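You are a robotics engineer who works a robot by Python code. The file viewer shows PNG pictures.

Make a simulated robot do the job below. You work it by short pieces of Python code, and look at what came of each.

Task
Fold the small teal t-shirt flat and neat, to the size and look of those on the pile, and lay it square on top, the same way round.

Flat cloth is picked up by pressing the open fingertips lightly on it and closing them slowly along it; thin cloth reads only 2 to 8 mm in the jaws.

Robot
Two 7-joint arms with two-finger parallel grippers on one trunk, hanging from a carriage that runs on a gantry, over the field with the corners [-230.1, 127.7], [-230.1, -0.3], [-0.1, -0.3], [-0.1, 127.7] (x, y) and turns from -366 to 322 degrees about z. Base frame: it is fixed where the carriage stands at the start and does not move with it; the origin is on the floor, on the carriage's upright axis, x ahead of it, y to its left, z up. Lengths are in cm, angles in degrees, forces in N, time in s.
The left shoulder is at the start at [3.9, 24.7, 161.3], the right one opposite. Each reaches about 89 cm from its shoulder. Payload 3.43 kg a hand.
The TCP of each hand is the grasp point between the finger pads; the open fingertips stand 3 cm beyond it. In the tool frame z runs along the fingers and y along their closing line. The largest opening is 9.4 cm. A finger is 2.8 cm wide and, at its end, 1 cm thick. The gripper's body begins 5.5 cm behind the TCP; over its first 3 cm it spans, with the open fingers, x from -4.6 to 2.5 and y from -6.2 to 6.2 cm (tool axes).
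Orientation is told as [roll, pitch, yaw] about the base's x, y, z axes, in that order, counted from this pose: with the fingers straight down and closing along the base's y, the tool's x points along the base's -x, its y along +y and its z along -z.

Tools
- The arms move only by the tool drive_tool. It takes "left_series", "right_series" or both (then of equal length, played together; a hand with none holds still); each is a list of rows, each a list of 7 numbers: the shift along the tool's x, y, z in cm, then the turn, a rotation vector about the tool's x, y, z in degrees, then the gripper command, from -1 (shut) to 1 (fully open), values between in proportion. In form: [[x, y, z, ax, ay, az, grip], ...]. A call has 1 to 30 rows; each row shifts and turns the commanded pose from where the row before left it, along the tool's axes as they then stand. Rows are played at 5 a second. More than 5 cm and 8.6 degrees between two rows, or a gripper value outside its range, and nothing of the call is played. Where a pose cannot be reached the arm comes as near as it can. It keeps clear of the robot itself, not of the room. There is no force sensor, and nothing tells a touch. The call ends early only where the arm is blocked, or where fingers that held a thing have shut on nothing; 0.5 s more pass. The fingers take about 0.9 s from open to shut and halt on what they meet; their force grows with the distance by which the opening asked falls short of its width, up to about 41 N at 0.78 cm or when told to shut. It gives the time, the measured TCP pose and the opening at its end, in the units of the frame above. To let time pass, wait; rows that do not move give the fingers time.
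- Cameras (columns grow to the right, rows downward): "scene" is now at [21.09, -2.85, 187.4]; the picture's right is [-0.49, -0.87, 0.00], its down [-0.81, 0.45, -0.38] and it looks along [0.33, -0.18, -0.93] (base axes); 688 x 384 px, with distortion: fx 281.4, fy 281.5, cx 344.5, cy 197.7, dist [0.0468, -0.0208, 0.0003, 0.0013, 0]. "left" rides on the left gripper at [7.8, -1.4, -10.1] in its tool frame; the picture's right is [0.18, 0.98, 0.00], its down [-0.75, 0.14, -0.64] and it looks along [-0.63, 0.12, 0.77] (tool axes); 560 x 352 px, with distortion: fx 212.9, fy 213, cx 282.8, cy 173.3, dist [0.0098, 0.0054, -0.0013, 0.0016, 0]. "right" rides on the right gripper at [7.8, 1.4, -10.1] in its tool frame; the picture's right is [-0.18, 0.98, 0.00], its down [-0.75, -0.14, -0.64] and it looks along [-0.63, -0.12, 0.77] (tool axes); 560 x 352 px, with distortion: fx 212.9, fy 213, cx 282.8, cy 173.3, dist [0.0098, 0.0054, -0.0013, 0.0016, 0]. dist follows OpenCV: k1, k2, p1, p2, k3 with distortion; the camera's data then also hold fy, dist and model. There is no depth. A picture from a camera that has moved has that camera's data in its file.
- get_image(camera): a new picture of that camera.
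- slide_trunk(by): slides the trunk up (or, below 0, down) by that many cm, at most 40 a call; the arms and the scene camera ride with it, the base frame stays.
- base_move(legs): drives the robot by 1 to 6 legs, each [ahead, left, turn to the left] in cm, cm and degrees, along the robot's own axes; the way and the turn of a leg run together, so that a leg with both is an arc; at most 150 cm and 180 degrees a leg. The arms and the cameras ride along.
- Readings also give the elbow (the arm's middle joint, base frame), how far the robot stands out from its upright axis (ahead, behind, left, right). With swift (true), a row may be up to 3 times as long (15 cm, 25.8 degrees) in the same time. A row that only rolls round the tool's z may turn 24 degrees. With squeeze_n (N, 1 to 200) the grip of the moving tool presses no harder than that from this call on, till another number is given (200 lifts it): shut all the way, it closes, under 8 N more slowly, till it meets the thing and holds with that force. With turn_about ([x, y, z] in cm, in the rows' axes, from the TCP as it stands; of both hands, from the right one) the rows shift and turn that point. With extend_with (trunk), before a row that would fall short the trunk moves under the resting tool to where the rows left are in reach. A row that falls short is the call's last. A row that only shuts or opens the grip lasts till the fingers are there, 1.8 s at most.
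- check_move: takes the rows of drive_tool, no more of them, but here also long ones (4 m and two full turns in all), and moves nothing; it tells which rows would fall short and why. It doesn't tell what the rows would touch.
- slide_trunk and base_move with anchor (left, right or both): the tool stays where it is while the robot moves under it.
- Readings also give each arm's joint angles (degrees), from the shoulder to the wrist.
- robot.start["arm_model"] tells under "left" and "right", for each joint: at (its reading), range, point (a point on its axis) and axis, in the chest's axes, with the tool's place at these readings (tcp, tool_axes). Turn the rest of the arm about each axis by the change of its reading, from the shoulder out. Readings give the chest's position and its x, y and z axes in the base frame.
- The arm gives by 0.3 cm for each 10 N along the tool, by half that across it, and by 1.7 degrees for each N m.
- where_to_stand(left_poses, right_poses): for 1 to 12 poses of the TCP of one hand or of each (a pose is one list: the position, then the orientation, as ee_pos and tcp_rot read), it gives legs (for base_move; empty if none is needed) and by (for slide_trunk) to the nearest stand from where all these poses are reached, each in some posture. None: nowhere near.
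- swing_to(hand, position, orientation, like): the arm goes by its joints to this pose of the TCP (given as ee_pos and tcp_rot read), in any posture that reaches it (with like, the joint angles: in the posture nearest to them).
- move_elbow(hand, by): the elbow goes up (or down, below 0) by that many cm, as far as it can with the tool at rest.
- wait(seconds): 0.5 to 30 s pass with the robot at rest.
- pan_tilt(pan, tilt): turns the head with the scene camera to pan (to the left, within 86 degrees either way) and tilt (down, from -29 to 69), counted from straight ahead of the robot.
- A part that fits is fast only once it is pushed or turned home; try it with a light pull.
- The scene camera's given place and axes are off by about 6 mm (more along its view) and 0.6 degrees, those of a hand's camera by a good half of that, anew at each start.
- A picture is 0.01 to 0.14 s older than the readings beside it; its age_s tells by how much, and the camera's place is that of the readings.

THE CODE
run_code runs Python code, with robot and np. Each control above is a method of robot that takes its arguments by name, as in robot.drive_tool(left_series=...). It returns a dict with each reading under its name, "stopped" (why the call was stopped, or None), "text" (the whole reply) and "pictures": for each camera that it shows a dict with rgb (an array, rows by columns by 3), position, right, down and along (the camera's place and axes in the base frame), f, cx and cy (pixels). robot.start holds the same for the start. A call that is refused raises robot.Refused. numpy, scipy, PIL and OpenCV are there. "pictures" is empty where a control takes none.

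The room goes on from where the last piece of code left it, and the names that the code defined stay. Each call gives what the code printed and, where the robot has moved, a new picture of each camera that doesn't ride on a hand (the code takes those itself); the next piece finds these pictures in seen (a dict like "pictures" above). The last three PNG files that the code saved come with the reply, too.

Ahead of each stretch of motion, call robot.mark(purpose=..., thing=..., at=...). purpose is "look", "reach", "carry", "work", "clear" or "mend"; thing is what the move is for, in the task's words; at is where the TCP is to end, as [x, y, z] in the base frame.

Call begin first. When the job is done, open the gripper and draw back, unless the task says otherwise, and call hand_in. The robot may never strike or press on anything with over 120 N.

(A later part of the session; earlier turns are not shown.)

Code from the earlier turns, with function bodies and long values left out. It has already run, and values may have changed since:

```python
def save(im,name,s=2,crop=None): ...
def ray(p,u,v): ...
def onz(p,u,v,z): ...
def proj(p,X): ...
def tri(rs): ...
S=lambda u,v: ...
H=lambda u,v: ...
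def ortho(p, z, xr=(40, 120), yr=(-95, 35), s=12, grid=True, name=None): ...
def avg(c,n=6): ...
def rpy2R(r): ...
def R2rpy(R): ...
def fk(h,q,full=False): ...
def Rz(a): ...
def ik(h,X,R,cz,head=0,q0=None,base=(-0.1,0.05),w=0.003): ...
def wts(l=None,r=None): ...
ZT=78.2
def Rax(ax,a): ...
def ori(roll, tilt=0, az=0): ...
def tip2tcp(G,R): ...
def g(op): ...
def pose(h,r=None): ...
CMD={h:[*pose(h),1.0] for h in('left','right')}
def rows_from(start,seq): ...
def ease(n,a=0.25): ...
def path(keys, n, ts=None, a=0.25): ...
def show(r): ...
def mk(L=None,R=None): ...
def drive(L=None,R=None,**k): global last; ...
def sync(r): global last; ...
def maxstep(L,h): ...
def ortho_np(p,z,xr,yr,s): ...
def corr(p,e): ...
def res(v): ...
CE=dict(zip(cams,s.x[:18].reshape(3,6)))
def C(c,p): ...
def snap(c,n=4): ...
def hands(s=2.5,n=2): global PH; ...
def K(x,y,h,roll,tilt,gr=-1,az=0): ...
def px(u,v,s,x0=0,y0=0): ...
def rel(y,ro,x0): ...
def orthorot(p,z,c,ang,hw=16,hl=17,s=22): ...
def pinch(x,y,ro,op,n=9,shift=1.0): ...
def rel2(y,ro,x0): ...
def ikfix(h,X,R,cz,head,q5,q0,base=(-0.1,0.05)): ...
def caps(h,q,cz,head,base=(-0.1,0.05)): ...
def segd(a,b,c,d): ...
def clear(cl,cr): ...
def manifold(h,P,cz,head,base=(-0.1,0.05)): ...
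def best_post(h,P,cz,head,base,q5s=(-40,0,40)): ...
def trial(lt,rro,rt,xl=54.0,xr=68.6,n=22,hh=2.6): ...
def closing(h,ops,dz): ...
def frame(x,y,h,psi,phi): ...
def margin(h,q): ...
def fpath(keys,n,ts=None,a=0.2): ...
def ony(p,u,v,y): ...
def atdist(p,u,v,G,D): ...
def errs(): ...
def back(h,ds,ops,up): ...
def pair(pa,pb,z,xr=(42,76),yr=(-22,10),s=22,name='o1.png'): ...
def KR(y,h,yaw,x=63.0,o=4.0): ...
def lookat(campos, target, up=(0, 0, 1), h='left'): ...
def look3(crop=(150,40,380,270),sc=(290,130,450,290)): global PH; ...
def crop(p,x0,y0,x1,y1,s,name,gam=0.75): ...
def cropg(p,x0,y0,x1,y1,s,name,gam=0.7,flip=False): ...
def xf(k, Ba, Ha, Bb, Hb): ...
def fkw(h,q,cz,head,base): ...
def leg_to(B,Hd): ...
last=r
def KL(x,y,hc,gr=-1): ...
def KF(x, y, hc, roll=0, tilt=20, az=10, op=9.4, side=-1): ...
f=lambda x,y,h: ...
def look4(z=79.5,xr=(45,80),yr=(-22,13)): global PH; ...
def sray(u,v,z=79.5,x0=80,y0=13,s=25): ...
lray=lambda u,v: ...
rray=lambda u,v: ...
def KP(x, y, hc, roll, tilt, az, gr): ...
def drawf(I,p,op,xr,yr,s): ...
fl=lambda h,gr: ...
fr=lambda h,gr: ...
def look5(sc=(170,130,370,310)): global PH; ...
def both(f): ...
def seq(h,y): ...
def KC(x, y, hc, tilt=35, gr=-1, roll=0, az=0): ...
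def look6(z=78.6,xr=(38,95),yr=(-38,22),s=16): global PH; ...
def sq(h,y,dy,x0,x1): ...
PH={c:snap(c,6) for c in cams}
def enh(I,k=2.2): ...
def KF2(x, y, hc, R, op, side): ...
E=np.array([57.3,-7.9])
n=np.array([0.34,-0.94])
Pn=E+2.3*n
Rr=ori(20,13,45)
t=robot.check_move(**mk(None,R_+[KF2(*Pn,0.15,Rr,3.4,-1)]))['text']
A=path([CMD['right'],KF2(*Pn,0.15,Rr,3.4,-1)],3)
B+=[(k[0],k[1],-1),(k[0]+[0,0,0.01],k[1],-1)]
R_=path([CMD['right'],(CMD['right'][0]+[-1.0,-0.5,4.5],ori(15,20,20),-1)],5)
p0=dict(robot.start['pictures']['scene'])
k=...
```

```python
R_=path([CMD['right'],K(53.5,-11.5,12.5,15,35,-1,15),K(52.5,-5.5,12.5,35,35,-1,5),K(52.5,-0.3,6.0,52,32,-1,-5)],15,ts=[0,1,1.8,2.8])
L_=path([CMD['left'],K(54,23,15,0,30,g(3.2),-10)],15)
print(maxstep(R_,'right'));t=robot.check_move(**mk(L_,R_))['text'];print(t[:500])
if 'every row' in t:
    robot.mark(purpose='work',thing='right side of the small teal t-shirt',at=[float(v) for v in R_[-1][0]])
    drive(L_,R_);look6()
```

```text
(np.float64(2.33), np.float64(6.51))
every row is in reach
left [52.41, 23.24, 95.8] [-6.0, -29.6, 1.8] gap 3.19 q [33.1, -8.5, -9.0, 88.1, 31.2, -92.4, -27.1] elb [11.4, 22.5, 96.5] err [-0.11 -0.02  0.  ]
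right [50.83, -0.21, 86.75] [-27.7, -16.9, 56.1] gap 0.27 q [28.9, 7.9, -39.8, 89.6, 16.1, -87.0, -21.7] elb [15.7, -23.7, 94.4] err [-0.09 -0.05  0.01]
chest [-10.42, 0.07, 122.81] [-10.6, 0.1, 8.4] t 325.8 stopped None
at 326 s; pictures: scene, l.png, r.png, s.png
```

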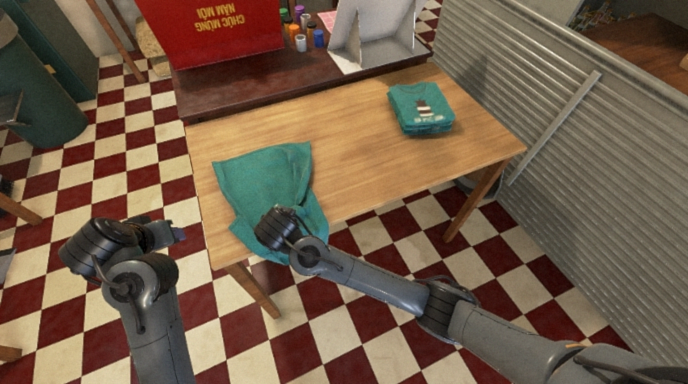

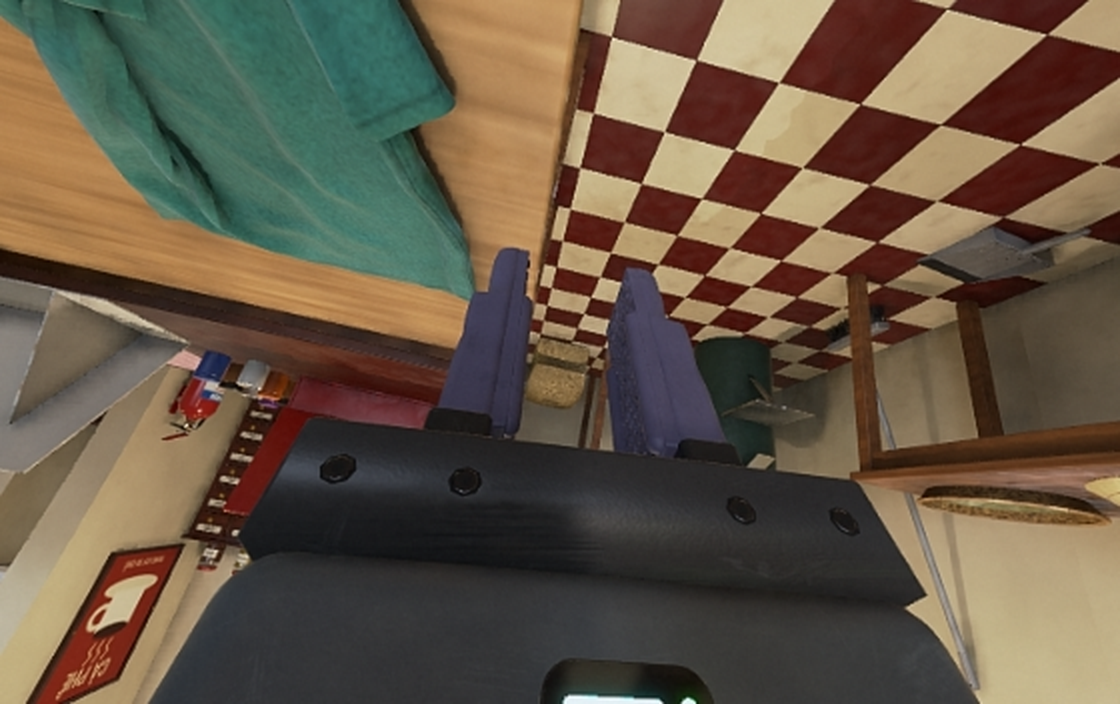

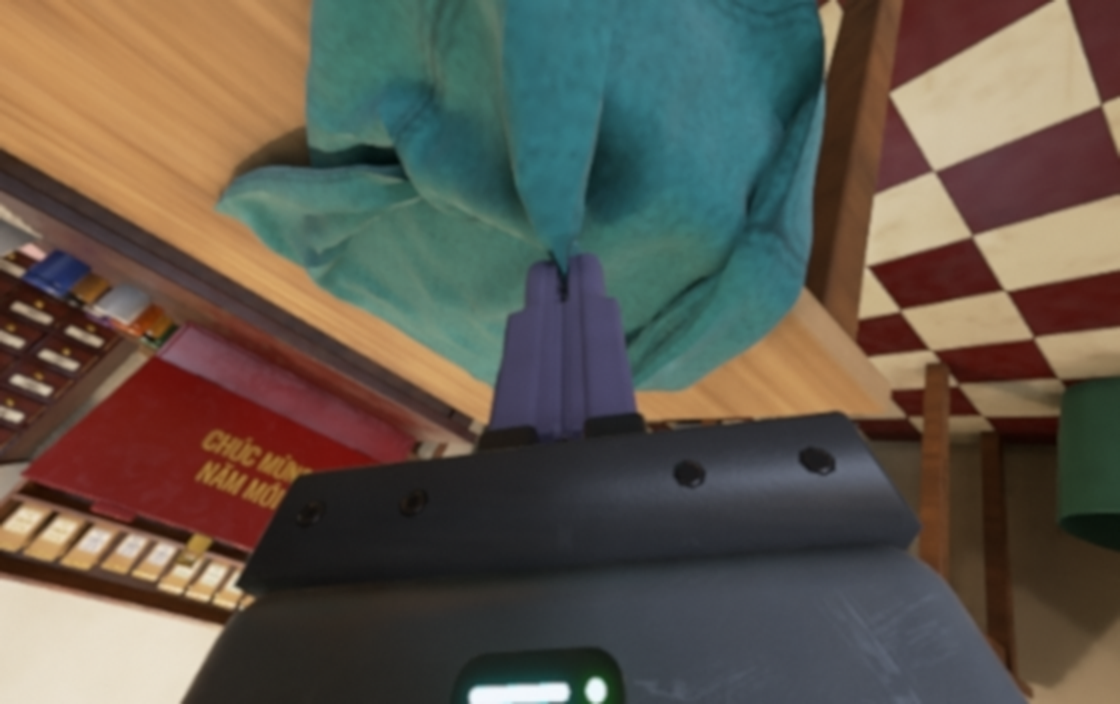

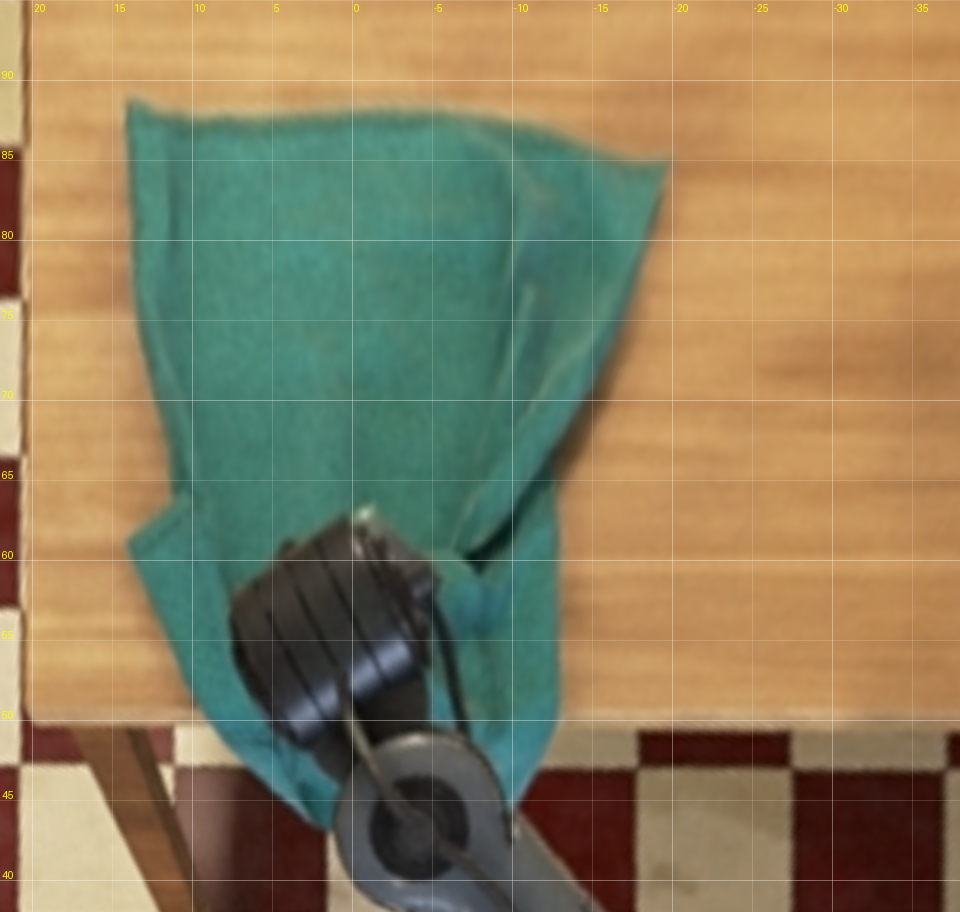

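```python
A=path([CMD['right'],K(52.3,1.6,3.2,56,34,-1,-10),K(52.3,2.2,1.6,58,35,-1,-12)],5)
B=[K(52.3-0.1*i,2.2,1.6+0.15*i,58,35,g(o),-12) for i,o in enumerate((1.3,2.2,2.6,2.6),1)]
C=path([B[-1],K(49.5,3,7,52,33,g(2.8),-8),K(58,-16,14,10,30,g(3.6),0)],13,ts=[0,0.3,1])
R_=A+B+C
print(maxstep(R_,'right'));t=robot.check_move(**mk(None,R_))['text'];print(t[:500])
if 'every row' in t:
    robot.mark(purpose='work',thing='right side of the small teal t-shirt',at=[float(v) for v in A[-1][0]])
    drive(None,A+B)
    robot.mark(purpose='reach',thing='right hem corner of the small teal t-shirt',at=[83,-18,81.5])
    drive(None,C);look6()
```

```text
(np.float64(4.08), np.float64(5.92))
every row is in reach
left [52.41, 23.25, 95.8] [-6.0, -29.6, 1.8] gap 3.19 q [33.1, -8.5, -9.0, 88.1, 31.2, -92.4, -27.1] elb [11.4, 22.5, 96.5] err [-0.11 -0.01  0.  ]
right [50.11, 2.57, 82.84] [-33.2, -11.3, 61.6] gap 2.66 q [33.1, 8.5, -52.0, 82.3, 17.0, -84.0, -18.2] elb [17.3, -23.4, 95.5] err [-0.11  0.01 -0.02]
chest [-10.42, 0.08, 122.81] [-10.6, 0.1, 8.4] t 328.3 stopped None
left [52.39, 23.25, 95.79] [-6.0, -29.6, 1.8] gap 3.19 q [33.0, -8.5, -9.1, 88.1, 31.2, -92.4, -27.1] elb [11.4, 22.5, 96.5] err [-0.13 -0.01 -0.01]
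right [56.42, -15.96, 94.75] [-5.8, -29.3, 11.8] gap 3.65 q [29.2, 5.8, -11.3, 94.0, 27.0, -93.7, -18.8] elb [16.4, -23.8, 94.8] err [-0.08  0.04 -0.05]
chest [-10.44, 0.08, 122.81] [-10.6, 0.1, 8.4] t 331.3 stopped None
Traceback (most recent call last):
  File "code110", line 10, in <module>
    drive(None,C);look6()
                  ~~~~~^^
  File "code102", line 12, in look6
    PH={c:snap(c,3) for c in cams}
          ~~~~^^^^^
  File "code11", line 32, in snap
    def snap(c,n=4): return C(c,avg(c,n))
                            ~^^^^^^^^^^^^
TypeError: 'list' object is not callable
at 331 s; pictures: scene
```

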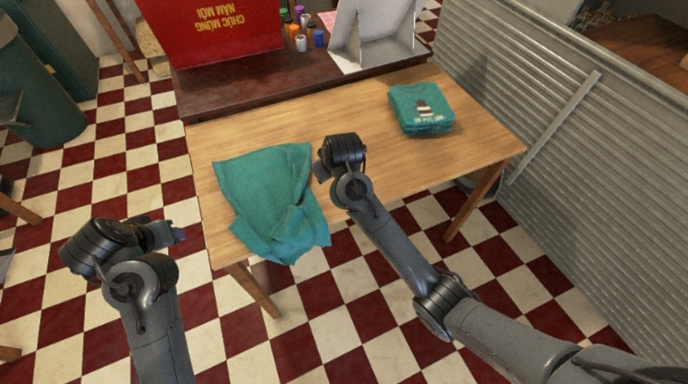

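```python
def _cal(c,p): return corr(p,CE[c])
def snap(c,n=4): return _cal(c,avg(c,n))
C=_cal
look6()
enh(ortho(PH['scene'],79,(38,95),(-30,22),18),1.8).save('s.png')
```

```text
at 331 s; pictures: l.png, r.png, s.png
```

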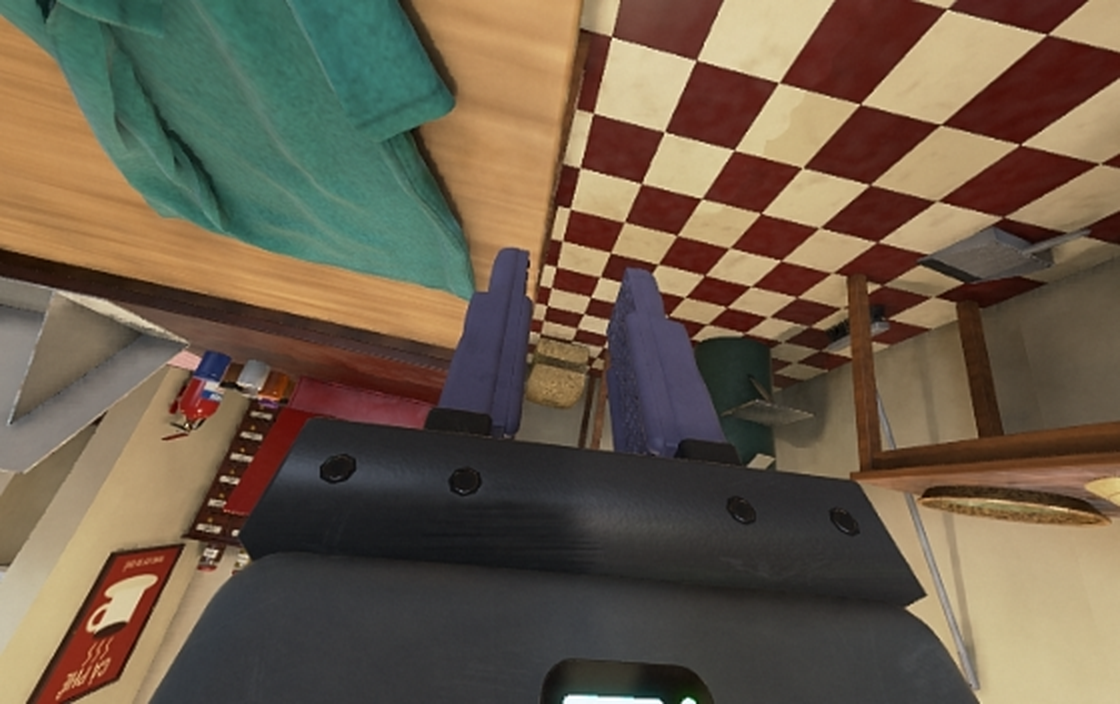

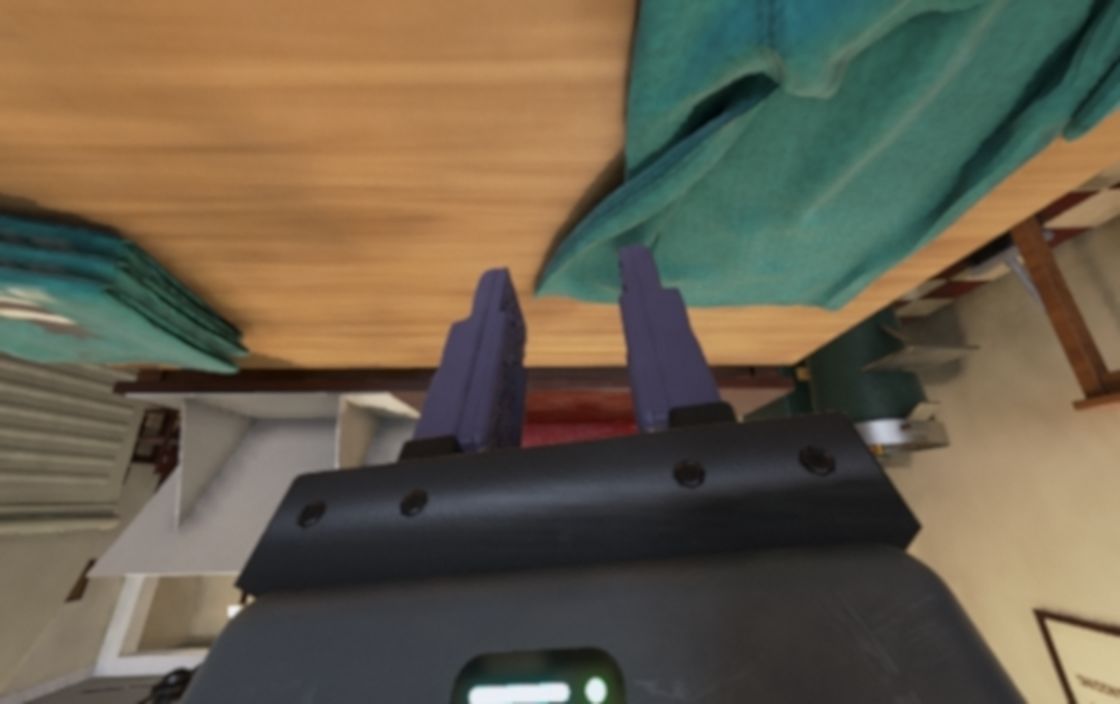

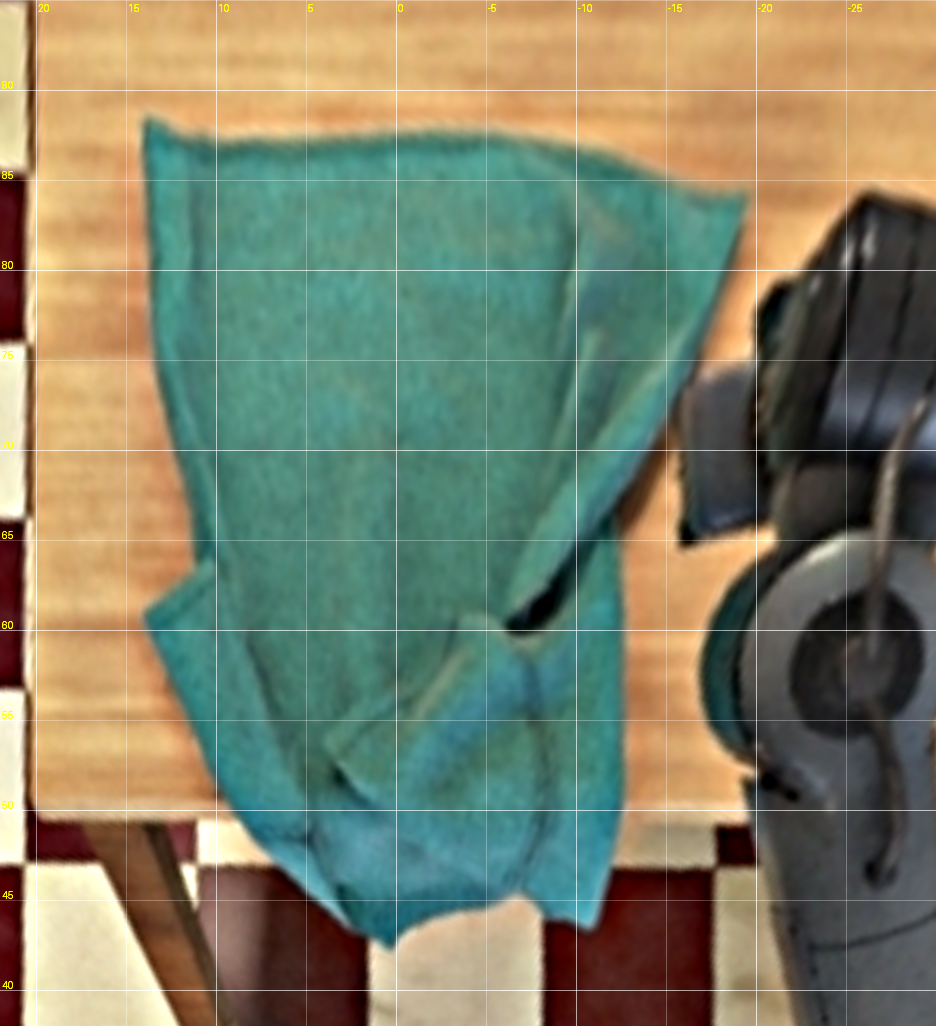

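```python
Bn=np.array([-0.5,0.3]);Hn=45.0
bnow=np.array(last['robot x, y, heading'])
tgt=K(78,-16,11,-15,28,g(3.6),-10)
kr=xf(tgt,Bn,Hn,bnow[:2],bnow[2]);print(kr[0])
R_=path([CMD['right'],kr],15)
print(maxstep(R_,'right'));t=robot.check_move(**mk(None,R_))['text'];print(t[:500])
qr=np.array(last['right_joint angles'])
for k in (K(82,-17.5,0.5,-20,20,1,-20),K(85,-12,7,0,25,1,-20),K(85.3,-5.8,1,0,30,1,-40),K(94,-7.3,1,0,33,1,-35)):
    print([np.round(v,1) for v in ik('right',k[0],k[1],122.8,Hn,[50,40,0,60,0,-80,0],base=Bn)])
```

```text
[ 41.7350022  -58.76625909  91.84884278]
(np.float64(3.74), np.float64(4.96))
every row is in reach
[array([ 19.4,  23.2,  34.8,  72.5,  16. , -83.3,   9.3]), np.float64(0.0), np.float64(0.0)]
[array([ 23.4,  27.6,  24.4,  74.5,   9. , -86.6,   4.2]), np.float64(0.0), np.float64(0.0)]
[array([ 30.5,  30.1,  -0.7,  57.8,  15.4, -81.3,  16.1]), np.float64(0.0), np.float64(0.0)]
[array([ 59.3,  32. , -14.7,  10.8,   0.8, -54.8,  27.7]), np.float64(0.2), np.float64(0.2)]
at 331 s; pictures: scene
```

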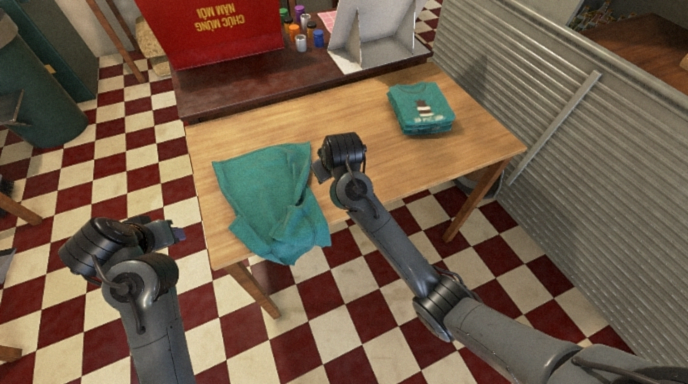

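```python
Hn=52.0
R_=path([CMD['right'],K(74,-17,11,-12,42,g(3.6),-5)],8)
print(maxstep(R_,'right'));t=robot.check_move(**mk(None,R_))['text'];print(t[:500])
if 'every row' in t:
    robot.mark(purpose='reach',thing='right hem corner of the small teal t-shirt',at=[82,-17.5,81.5])
    drive(None,R_)
    r=robot.base_move(legs=[leg_to(Bn,Hn)],anchor='right');sync(r);show(r)
    look6()
```

```text
(np.float64(2.45), np.float64(3.76))
every row is in reach
left [52.38, 23.24, 95.78] [-6.0, -29.6, 1.8] gap 3.19 q [33.0, -8.5, -9.0, 88.1, 31.2, -92.4, -27.1] elb [11.4, 22.5, 96.5] err [-0.14 -0.02 -0.02]
right [71.89, -16.86, 91.37] [6.0, -41.7, -14.4] gap 3.65 q [48.6, -5.1, 5.1, 51.7, 26.2, -55.0, -9.7] elb [23.7, -17.1, 102.8] err [-0.11 -0.03 -0.06]
chest [-10.44, 0.08, 122.85] [-10.6, 0.1, 8.4] t 333.4 stopped None
left [29.28, 61.25, 95.77] [-6.0, -29.6, 45.3] gap 3.19 q [33.1, -8.5, -8.9, 88.0, 31.1, -92.3, -27.1] elb [0.1, 32.5, 96.5] err [0. 0. 0.]
right [71.9, -16.09, 91.39] [6.6, -41.7, -14.6] gap 3.65 q [8.0, 1.6, 54.8, 116.7, 29.0, -78.9, -23.7] elb [28.2, -8.1, 89.6] err [0. 0. 0.]
chest [-0.32, 1.14, 122.85] [-0.59, 1.19, 51.6] t 340.2 stopped None
at 340 s; pictures: scene, l.png, r.png, s.png
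```

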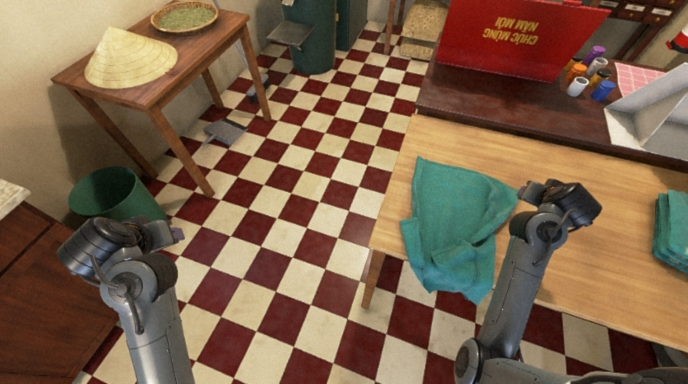

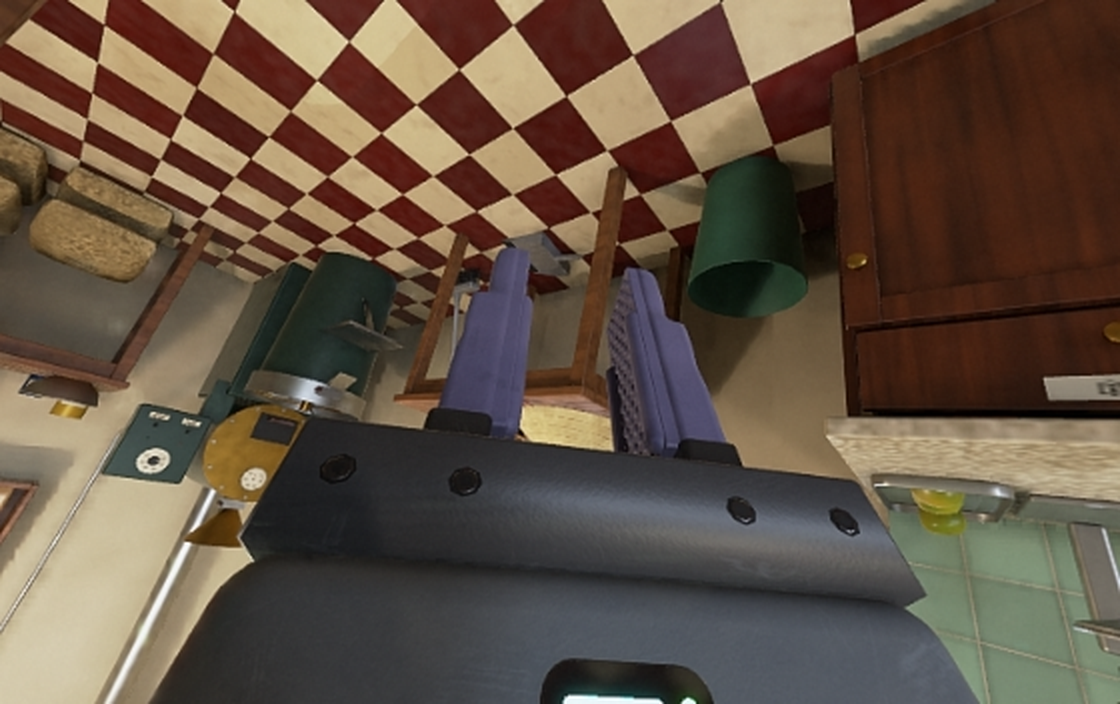

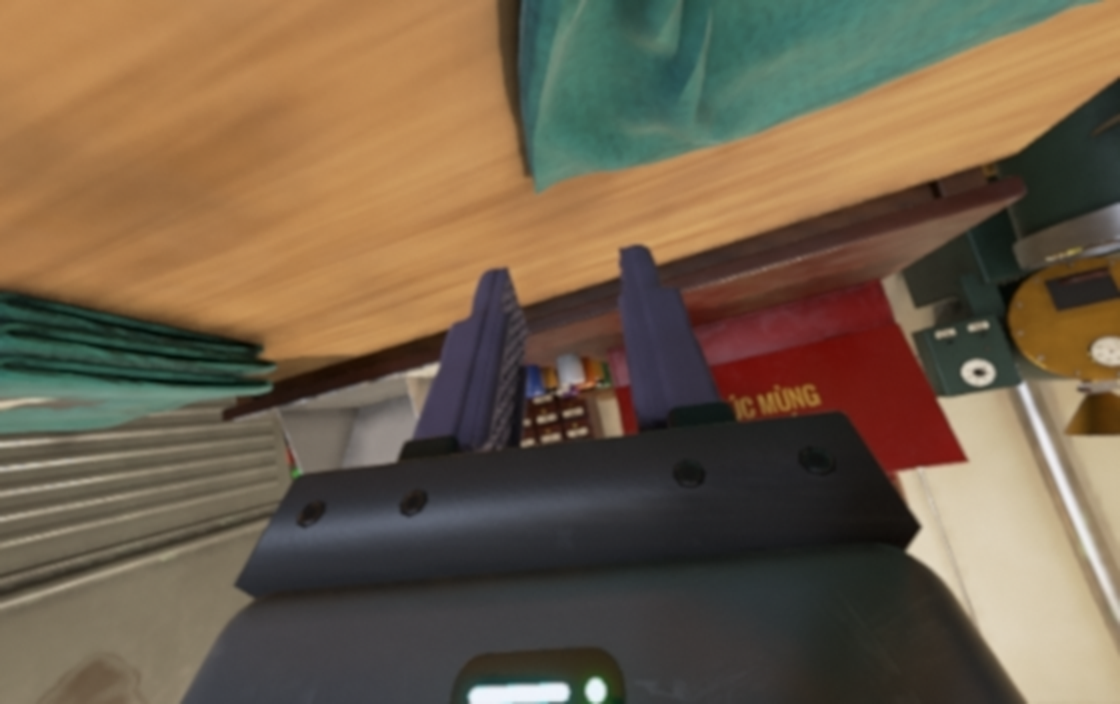

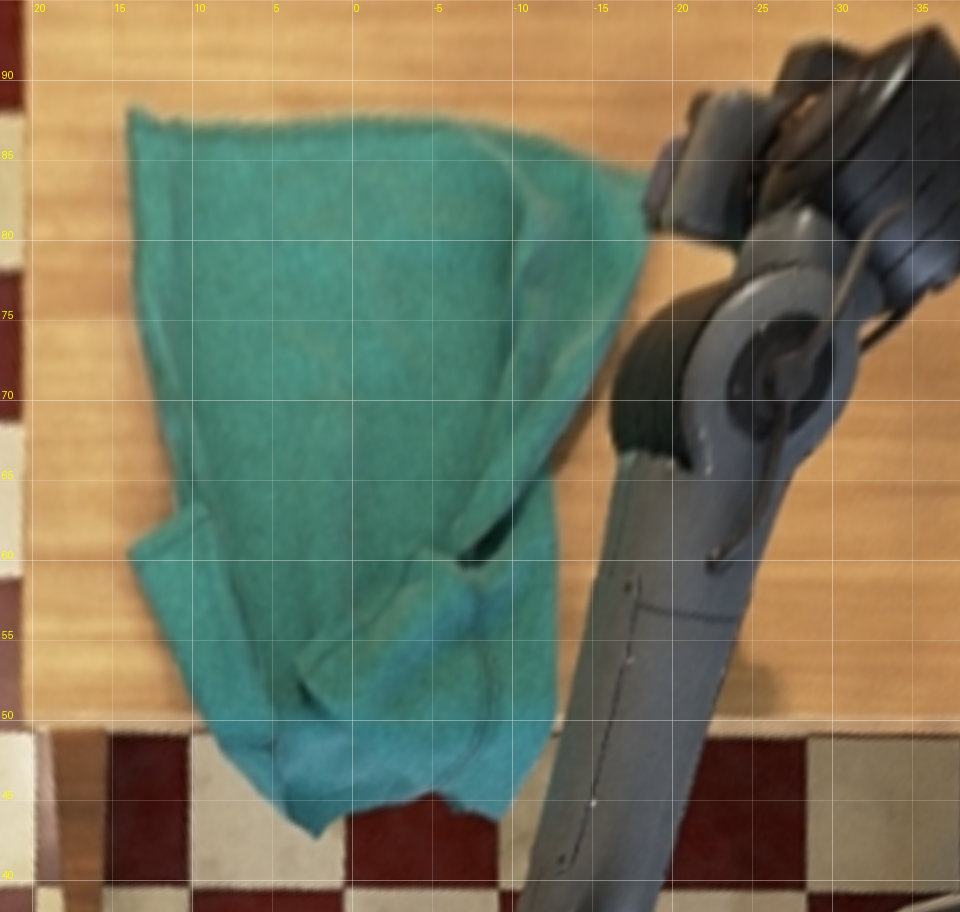

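```python
print(onz(PH['right'],538/2,192/2,78.6).round(1),onz(PH['right'],525/2,100/2,79).round(1))
E=np.array([82.3,-18.9]);nn=np.array([0.33,0.94]);Pn=E+2.4*nn
Rr=ori(-19,15,-19)
A=path([CMD['right'],KF2(Pn[0]-0.5,Pn[1],3,Rr,3.5,1),KF2(*Pn,-0.08,Rr,3.5,1)],10,ts=[0,0.7,1])
B=[KF2(*Pn,h,Rr,o,1) for o,h in((3.0,-0.08),(2.45,-0.08),(1.9,-0.08),(1.35,-0.06))]
k=KF2(*Pn,0.0,Rr,0.5,1);B+=[(k[0],k[1],-1),(k[0]+[0,0,0.01],k[1],-1)]
D=path([B[-1],K(84.5,-14.5,5.5,-10,20,-1,-15),K(85.2,-10,6.5,-3,25,-1,-25),K(85.4,-6.3,3.0,2,28,-1,-40)],10)
print(maxstep(A+B+D,'right'));t=robot.check_move(**mk(None,A+B+D))['text'];print(t[:500])
if 'every row' in t:
    robot.mark(purpose='reach',thing='right hem corner of the small teal t-shirt',at=[float(v) for v in B[-1][0]])
    r=drive(None,A+B)
    if r['right_finger_gap']>0.08:
        robot.mark(purpose='work',thing='right side of the small teal t-shirt',at=[float(v) for v in D[-1][0]])
        drive(None,D)
    look6()
```

```text
[ 85.1 -19.8  78.6] [ 76.6 -17.1  79. ]
(np.float64(2.58), np.float64(5.01))
every row is in reach
left [29.27, 61.26, 95.77] [-6.0, -29.6, 45.3] gap 3.19 q [33.1, -8.5, -8.9, 88.0, 31.1, -92.3, -27.1] elb [0.1, 32.5, 96.5] err [-0.01  0.01  0.  ]
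right [82.25, -16.65, 81.48] [0.1, -14.9, -19.0] gap 0.3 q [20.3, 26.7, 44.6, 67.8, 30.8, -86.2, -10.4] elb [42.5, -12.0, 96.2] err [-0.03 -0.02  0.01]
chest [-0.32, 1.15, 122.84] [-0.59, 1.19, 51.6] t 343.4 stopped None
left [29.27, 61.29, 95.78] [-5.9, -29.6, 45.3] gap 3.19 q [33.1, -8.5, -8.9, 88.0, 31.1, -92.3, -27.1] elb [0.1, 32.5, 96.5] err [-0.01  0.04  0.01]
right [84.36, -5.32, 83.88] [-19.6, -20.3, 5.5] gap 0.3 q [22.1, 32.4, 12.8, 65.9, 29.9, -85.7, -4.2] elb [44.5, -12.1, 97.9] err [0.04 0.07 0.03]
chest [-0.32, 1.16, 122.85] [-0.59, 1.19, 51.6] t 345.9 stopped None
at 346 s; pictures: scene, l.png, r.png, s.png
```

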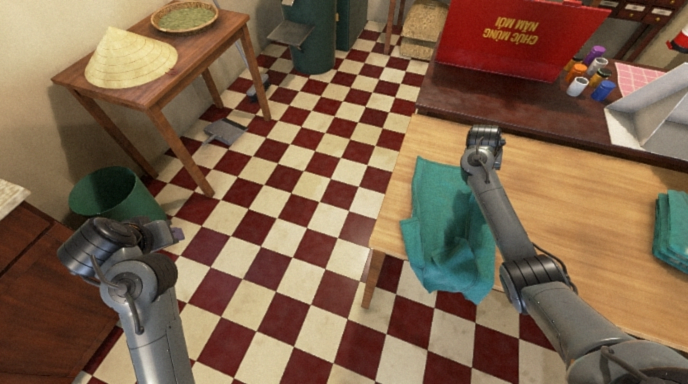

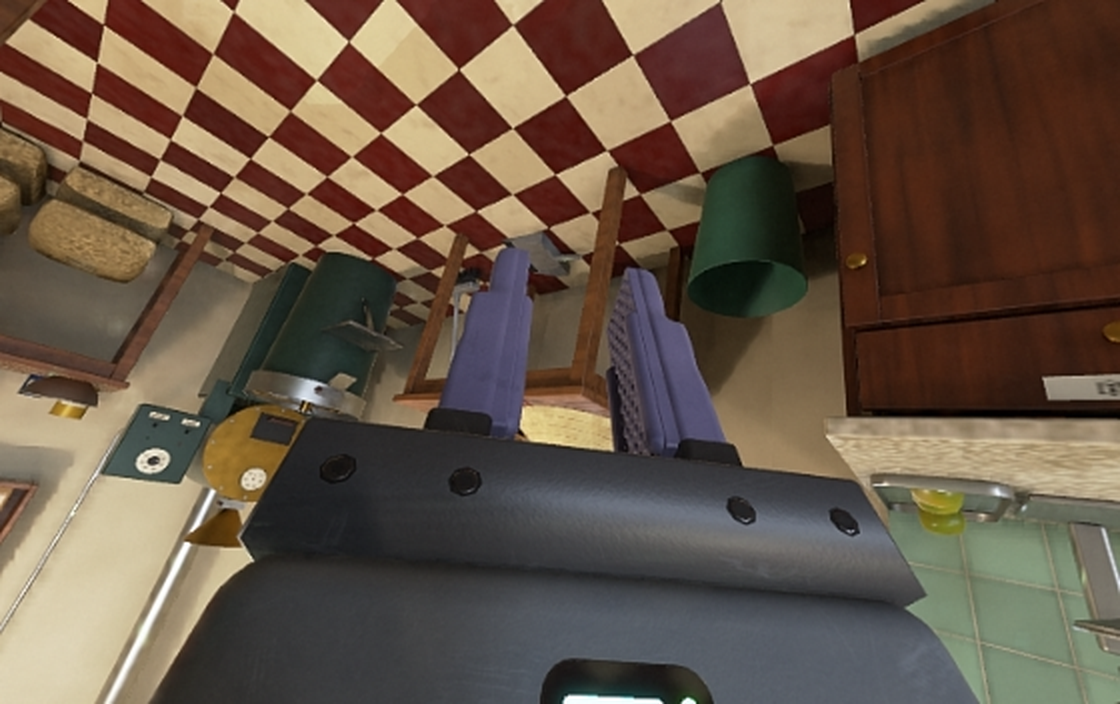

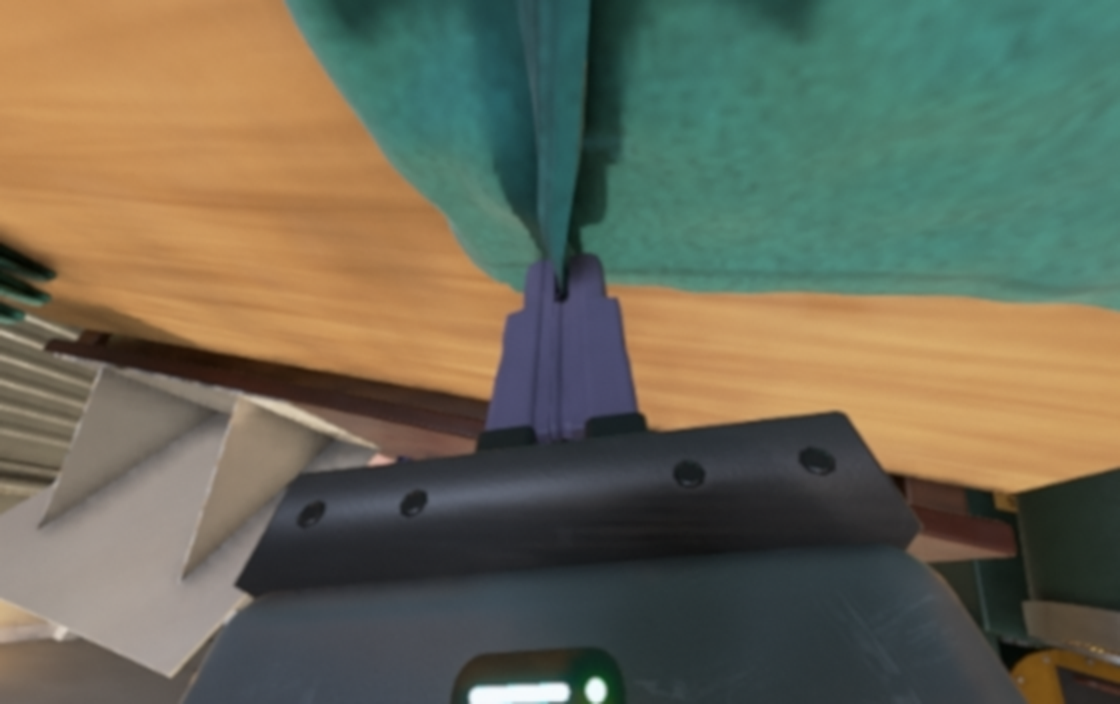

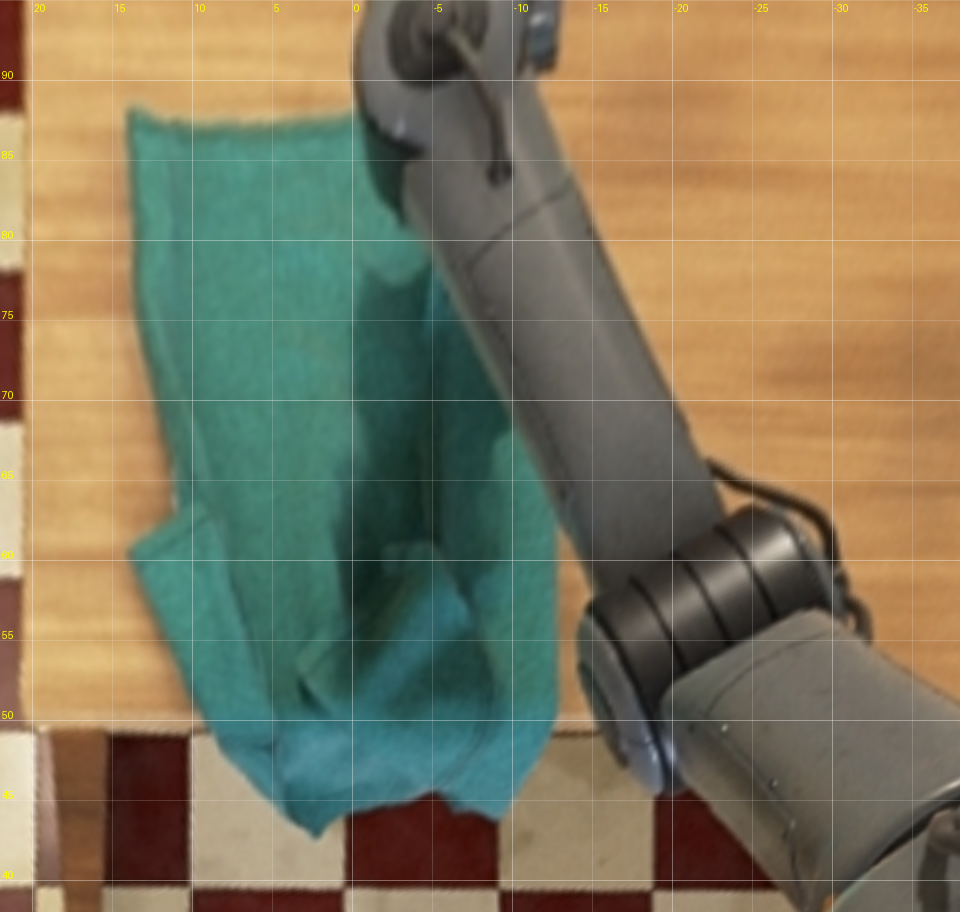

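```python
for u,v in((288,0),(340,85),(390,160),(447,215),(470,260),(515,290),(620,285),(860,293),(1110,306)): print((u,v),onz(PH['right'],u/2,v/2,78.8).round(1))
```

```text
(288, 0) [ 77.1 -12.9  78.8]
(340, 85) [ 79.2 -13.   78.8]
(390, 160) [ 81.9 -12.9  78.8]
(447, 215) [ 84.5 -11.9  78.8]
(470, 260) [ 87.4 -12.1  78.8]
(515, 290) [ 89.5 -10.5  78.8]
(620, 285) [88.3 -5.1 78.8]
(860, 293) [87.6  3.7 78.8]
(1110, 306) [87.4 10.1 78.8]
at 346 s; pictures: none, as the robot has not moved
```

```python
def KT(x,y,hc,R,gr=-1,op=0.3):
    # tip centre over (x,y); the lowest fingertip corner at height hc
    c=R@np.array([0,0,3.0])
    low=min((R@np.array([sx*1.4,sy*(op/2+1.0),3.0]))[2] for sx in(-1,1) for sy in (-1,1))
    return (np.array([x-c[0],y-c[1],ZT+hc-low]),R,gr)
Ra=ori(2,28,-35);Rb=ori(0,33,-22)
A=path([CMD['right'],KT(85.5,-5.4,1.0,Ra),KT(85.5,-5.3,-0.12,Ra)],4)
B=path([A[-1],KT(94.5,-6.9,-0.12,Rb)],11)
print(maxstep(A+B,'right'));t=robot.check_move(**mk(None,A+B))['text'];print(t[:500])
print(ik('right',B[-1][0],B[-1][1],122.85,51.6,last['right_joint angles'],base=(-0.32,1.16)))
```

```text
(np.float64(0.99), np.float64(1.49))
every row is in reach
(array([ 36.25260686,  32.42638966,  21.55563205,  40.68191986,
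        18.69587122, -59.18877665,  -1.30916138]), np.float64(0.0024925824375701235), np.float64(0.0))
at 346 s; pictures: scene
```

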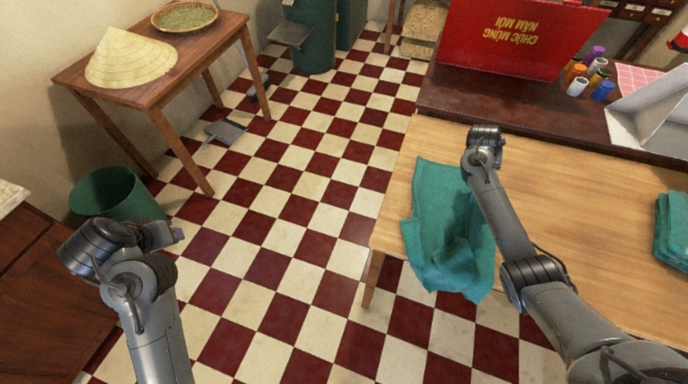

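```python
robot.mark(purpose='work',thing='right side of the small teal t-shirt',at=[float(v) for v in B[-1][0]])
drive(None,A+B)
Rc=ori(0,33,-30)
Cc=[KT(94.5,-6.9,0.45,Rb)]+[KT(94.5,-6.9+0.25*i,0.5+0.12*i,Rb,g(o),o) for i,o in enumerate((1.3,2.4,3.0,3.0),1)]
D=path([Cc[-1],K(92.5,-4,6,0,32,g(3),-20),K(76,-24,12,-10,38,g(3),-10)],12,ts=[0,0.3,1])
print(maxstep(Cc+D,'right'));t=robot.check_move(**mk(None,Cc+D))['text'];print(t[:500])
if 'every row' in t:
    robot.mark(purpose='clear',thing='right side of the small teal t-shirt',at=[float(v) for v in D[-1][0]])
    drive(None,Cc+D)
look6();enh(ortho(PH['scene'],79,(42,102),(-30,22),18),1.8).save('s.png')
```

```text
left [29.28, 61.26, 95.77] [-6.0, -29.6, 45.3] gap 3.19 q [33.1, -8.5, -8.9, 88.0, 31.1, -92.3, -27.1] elb [0.1, 32.5, 96.5] err [0.   0.01 0.  ]
right [92.98, -6.26, 81.59] [-13.5, -30.1, 3.5] gap 0.3 q [36.4, 32.5, 21.6, 40.6, 18.7, -59.5, -1.3] elb [48.2, -8.0, 102.1] err [-0.01  0.03  0.05]
chest [-0.32, 1.14, 122.85] [-0.59, 1.19, 51.6] t 349.4 stopped None
(np.float64(5.42), np.float64(2.12))
every row is in reach
Traceback (most recent call last):
  File "code118", line 9, in <module>
    drive(None,Cc+D)
    ~~~~~^^^^^^^^^^^
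  File "code6", line 37, in drive
    r=robot.drive_tool(**mk(L,R),**k);last=r
Refused: row 15 steps farther than a row can; nothing moved
at 349 s; pictures: scene
```

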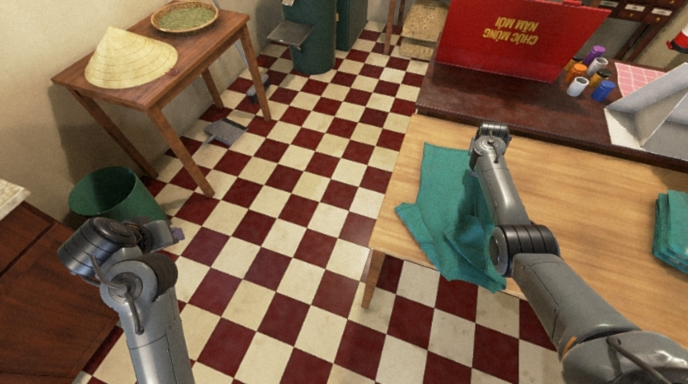

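```python
D=path([Cc[-1],K(92,-3.5,6.5,3,32,g(3),-15),K(66,10,16,25,35,g(3),25)],15,ts=[0,0.25,1])
print(maxstep(Cc+D,'right'));t=robot.check_move(**mk(None,Cc+D))['text'];print(t[:500])
if 'every row' in t and maxstep(Cc+D,'right')[0]<5:
    robot.mark(purpose='clear',thing='right side of the small teal t-shirt',at=[float(v) for v in D[-1][0]])
    drive(None,Cc+D)
    robot.mark(purpose='reach',thing='left sleeve of the small teal t-shirt',at=[68,12,81.5])
    r=robot.base_move(legs=[leg_to((-0.5,0.5),-25)]);sync(r);show(r)
    r=robot.pan_tilt(pan=8,tilt=58);sync(r)
    look6();enh(ortho(PH['scene'],79,(42,102),(-30,22),18),1.8).save('s.png')
```

```text
(np.float64(4.18), np.float64(2.97))
every row is in reach
left [29.26, 61.25, 95.77] [-6.0, -29.6, 45.3] gap 3.19 q [33.1, -8.5, -8.9, 88.0, 31.1, -92.3, -27.2] elb [0.1, 32.5, 96.5] err [-0.02  0.    0.  ]
right [64.42, 9.25, 96.65] [0.0, -35.0, 24.9] gap 2.96 q [5.1, 11.1, 18.1, 124.3, 21.0, -98.5, -9.6] elb [31.0, -11.0, 90.2] err [-0.02 -0.02 -0.01]
chest [-0.33, 1.14, 122.86] [-0.59, 1.19, 51.6] t 353.8 stopped None
left [65.27, -13.83, 95.78] [-6.0, -29.6, -30.7] gap 3.19 q [33.1, -8.5, -8.9, 88.0, 31.1, -92.3, -27.1] elb [30.3, 7.6, 96.5] err [0. 0. 0.]
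right [23.28, -60.48, 96.63] [0.1, -35.0, -51.2] gap 2.96 q [5.1, 11.0, 18.2, 124.3, 21.0, -98.5, -9.6] elb [-4.4, -32.9, 90.2] err [0. 0. 0.]
chest [-0.21, 0.4, 122.86] [-0.1, 0.51, -24.6] t 357.5 stopped None
at 359 s; pictures: scene, l.png, r.png, s.png
```

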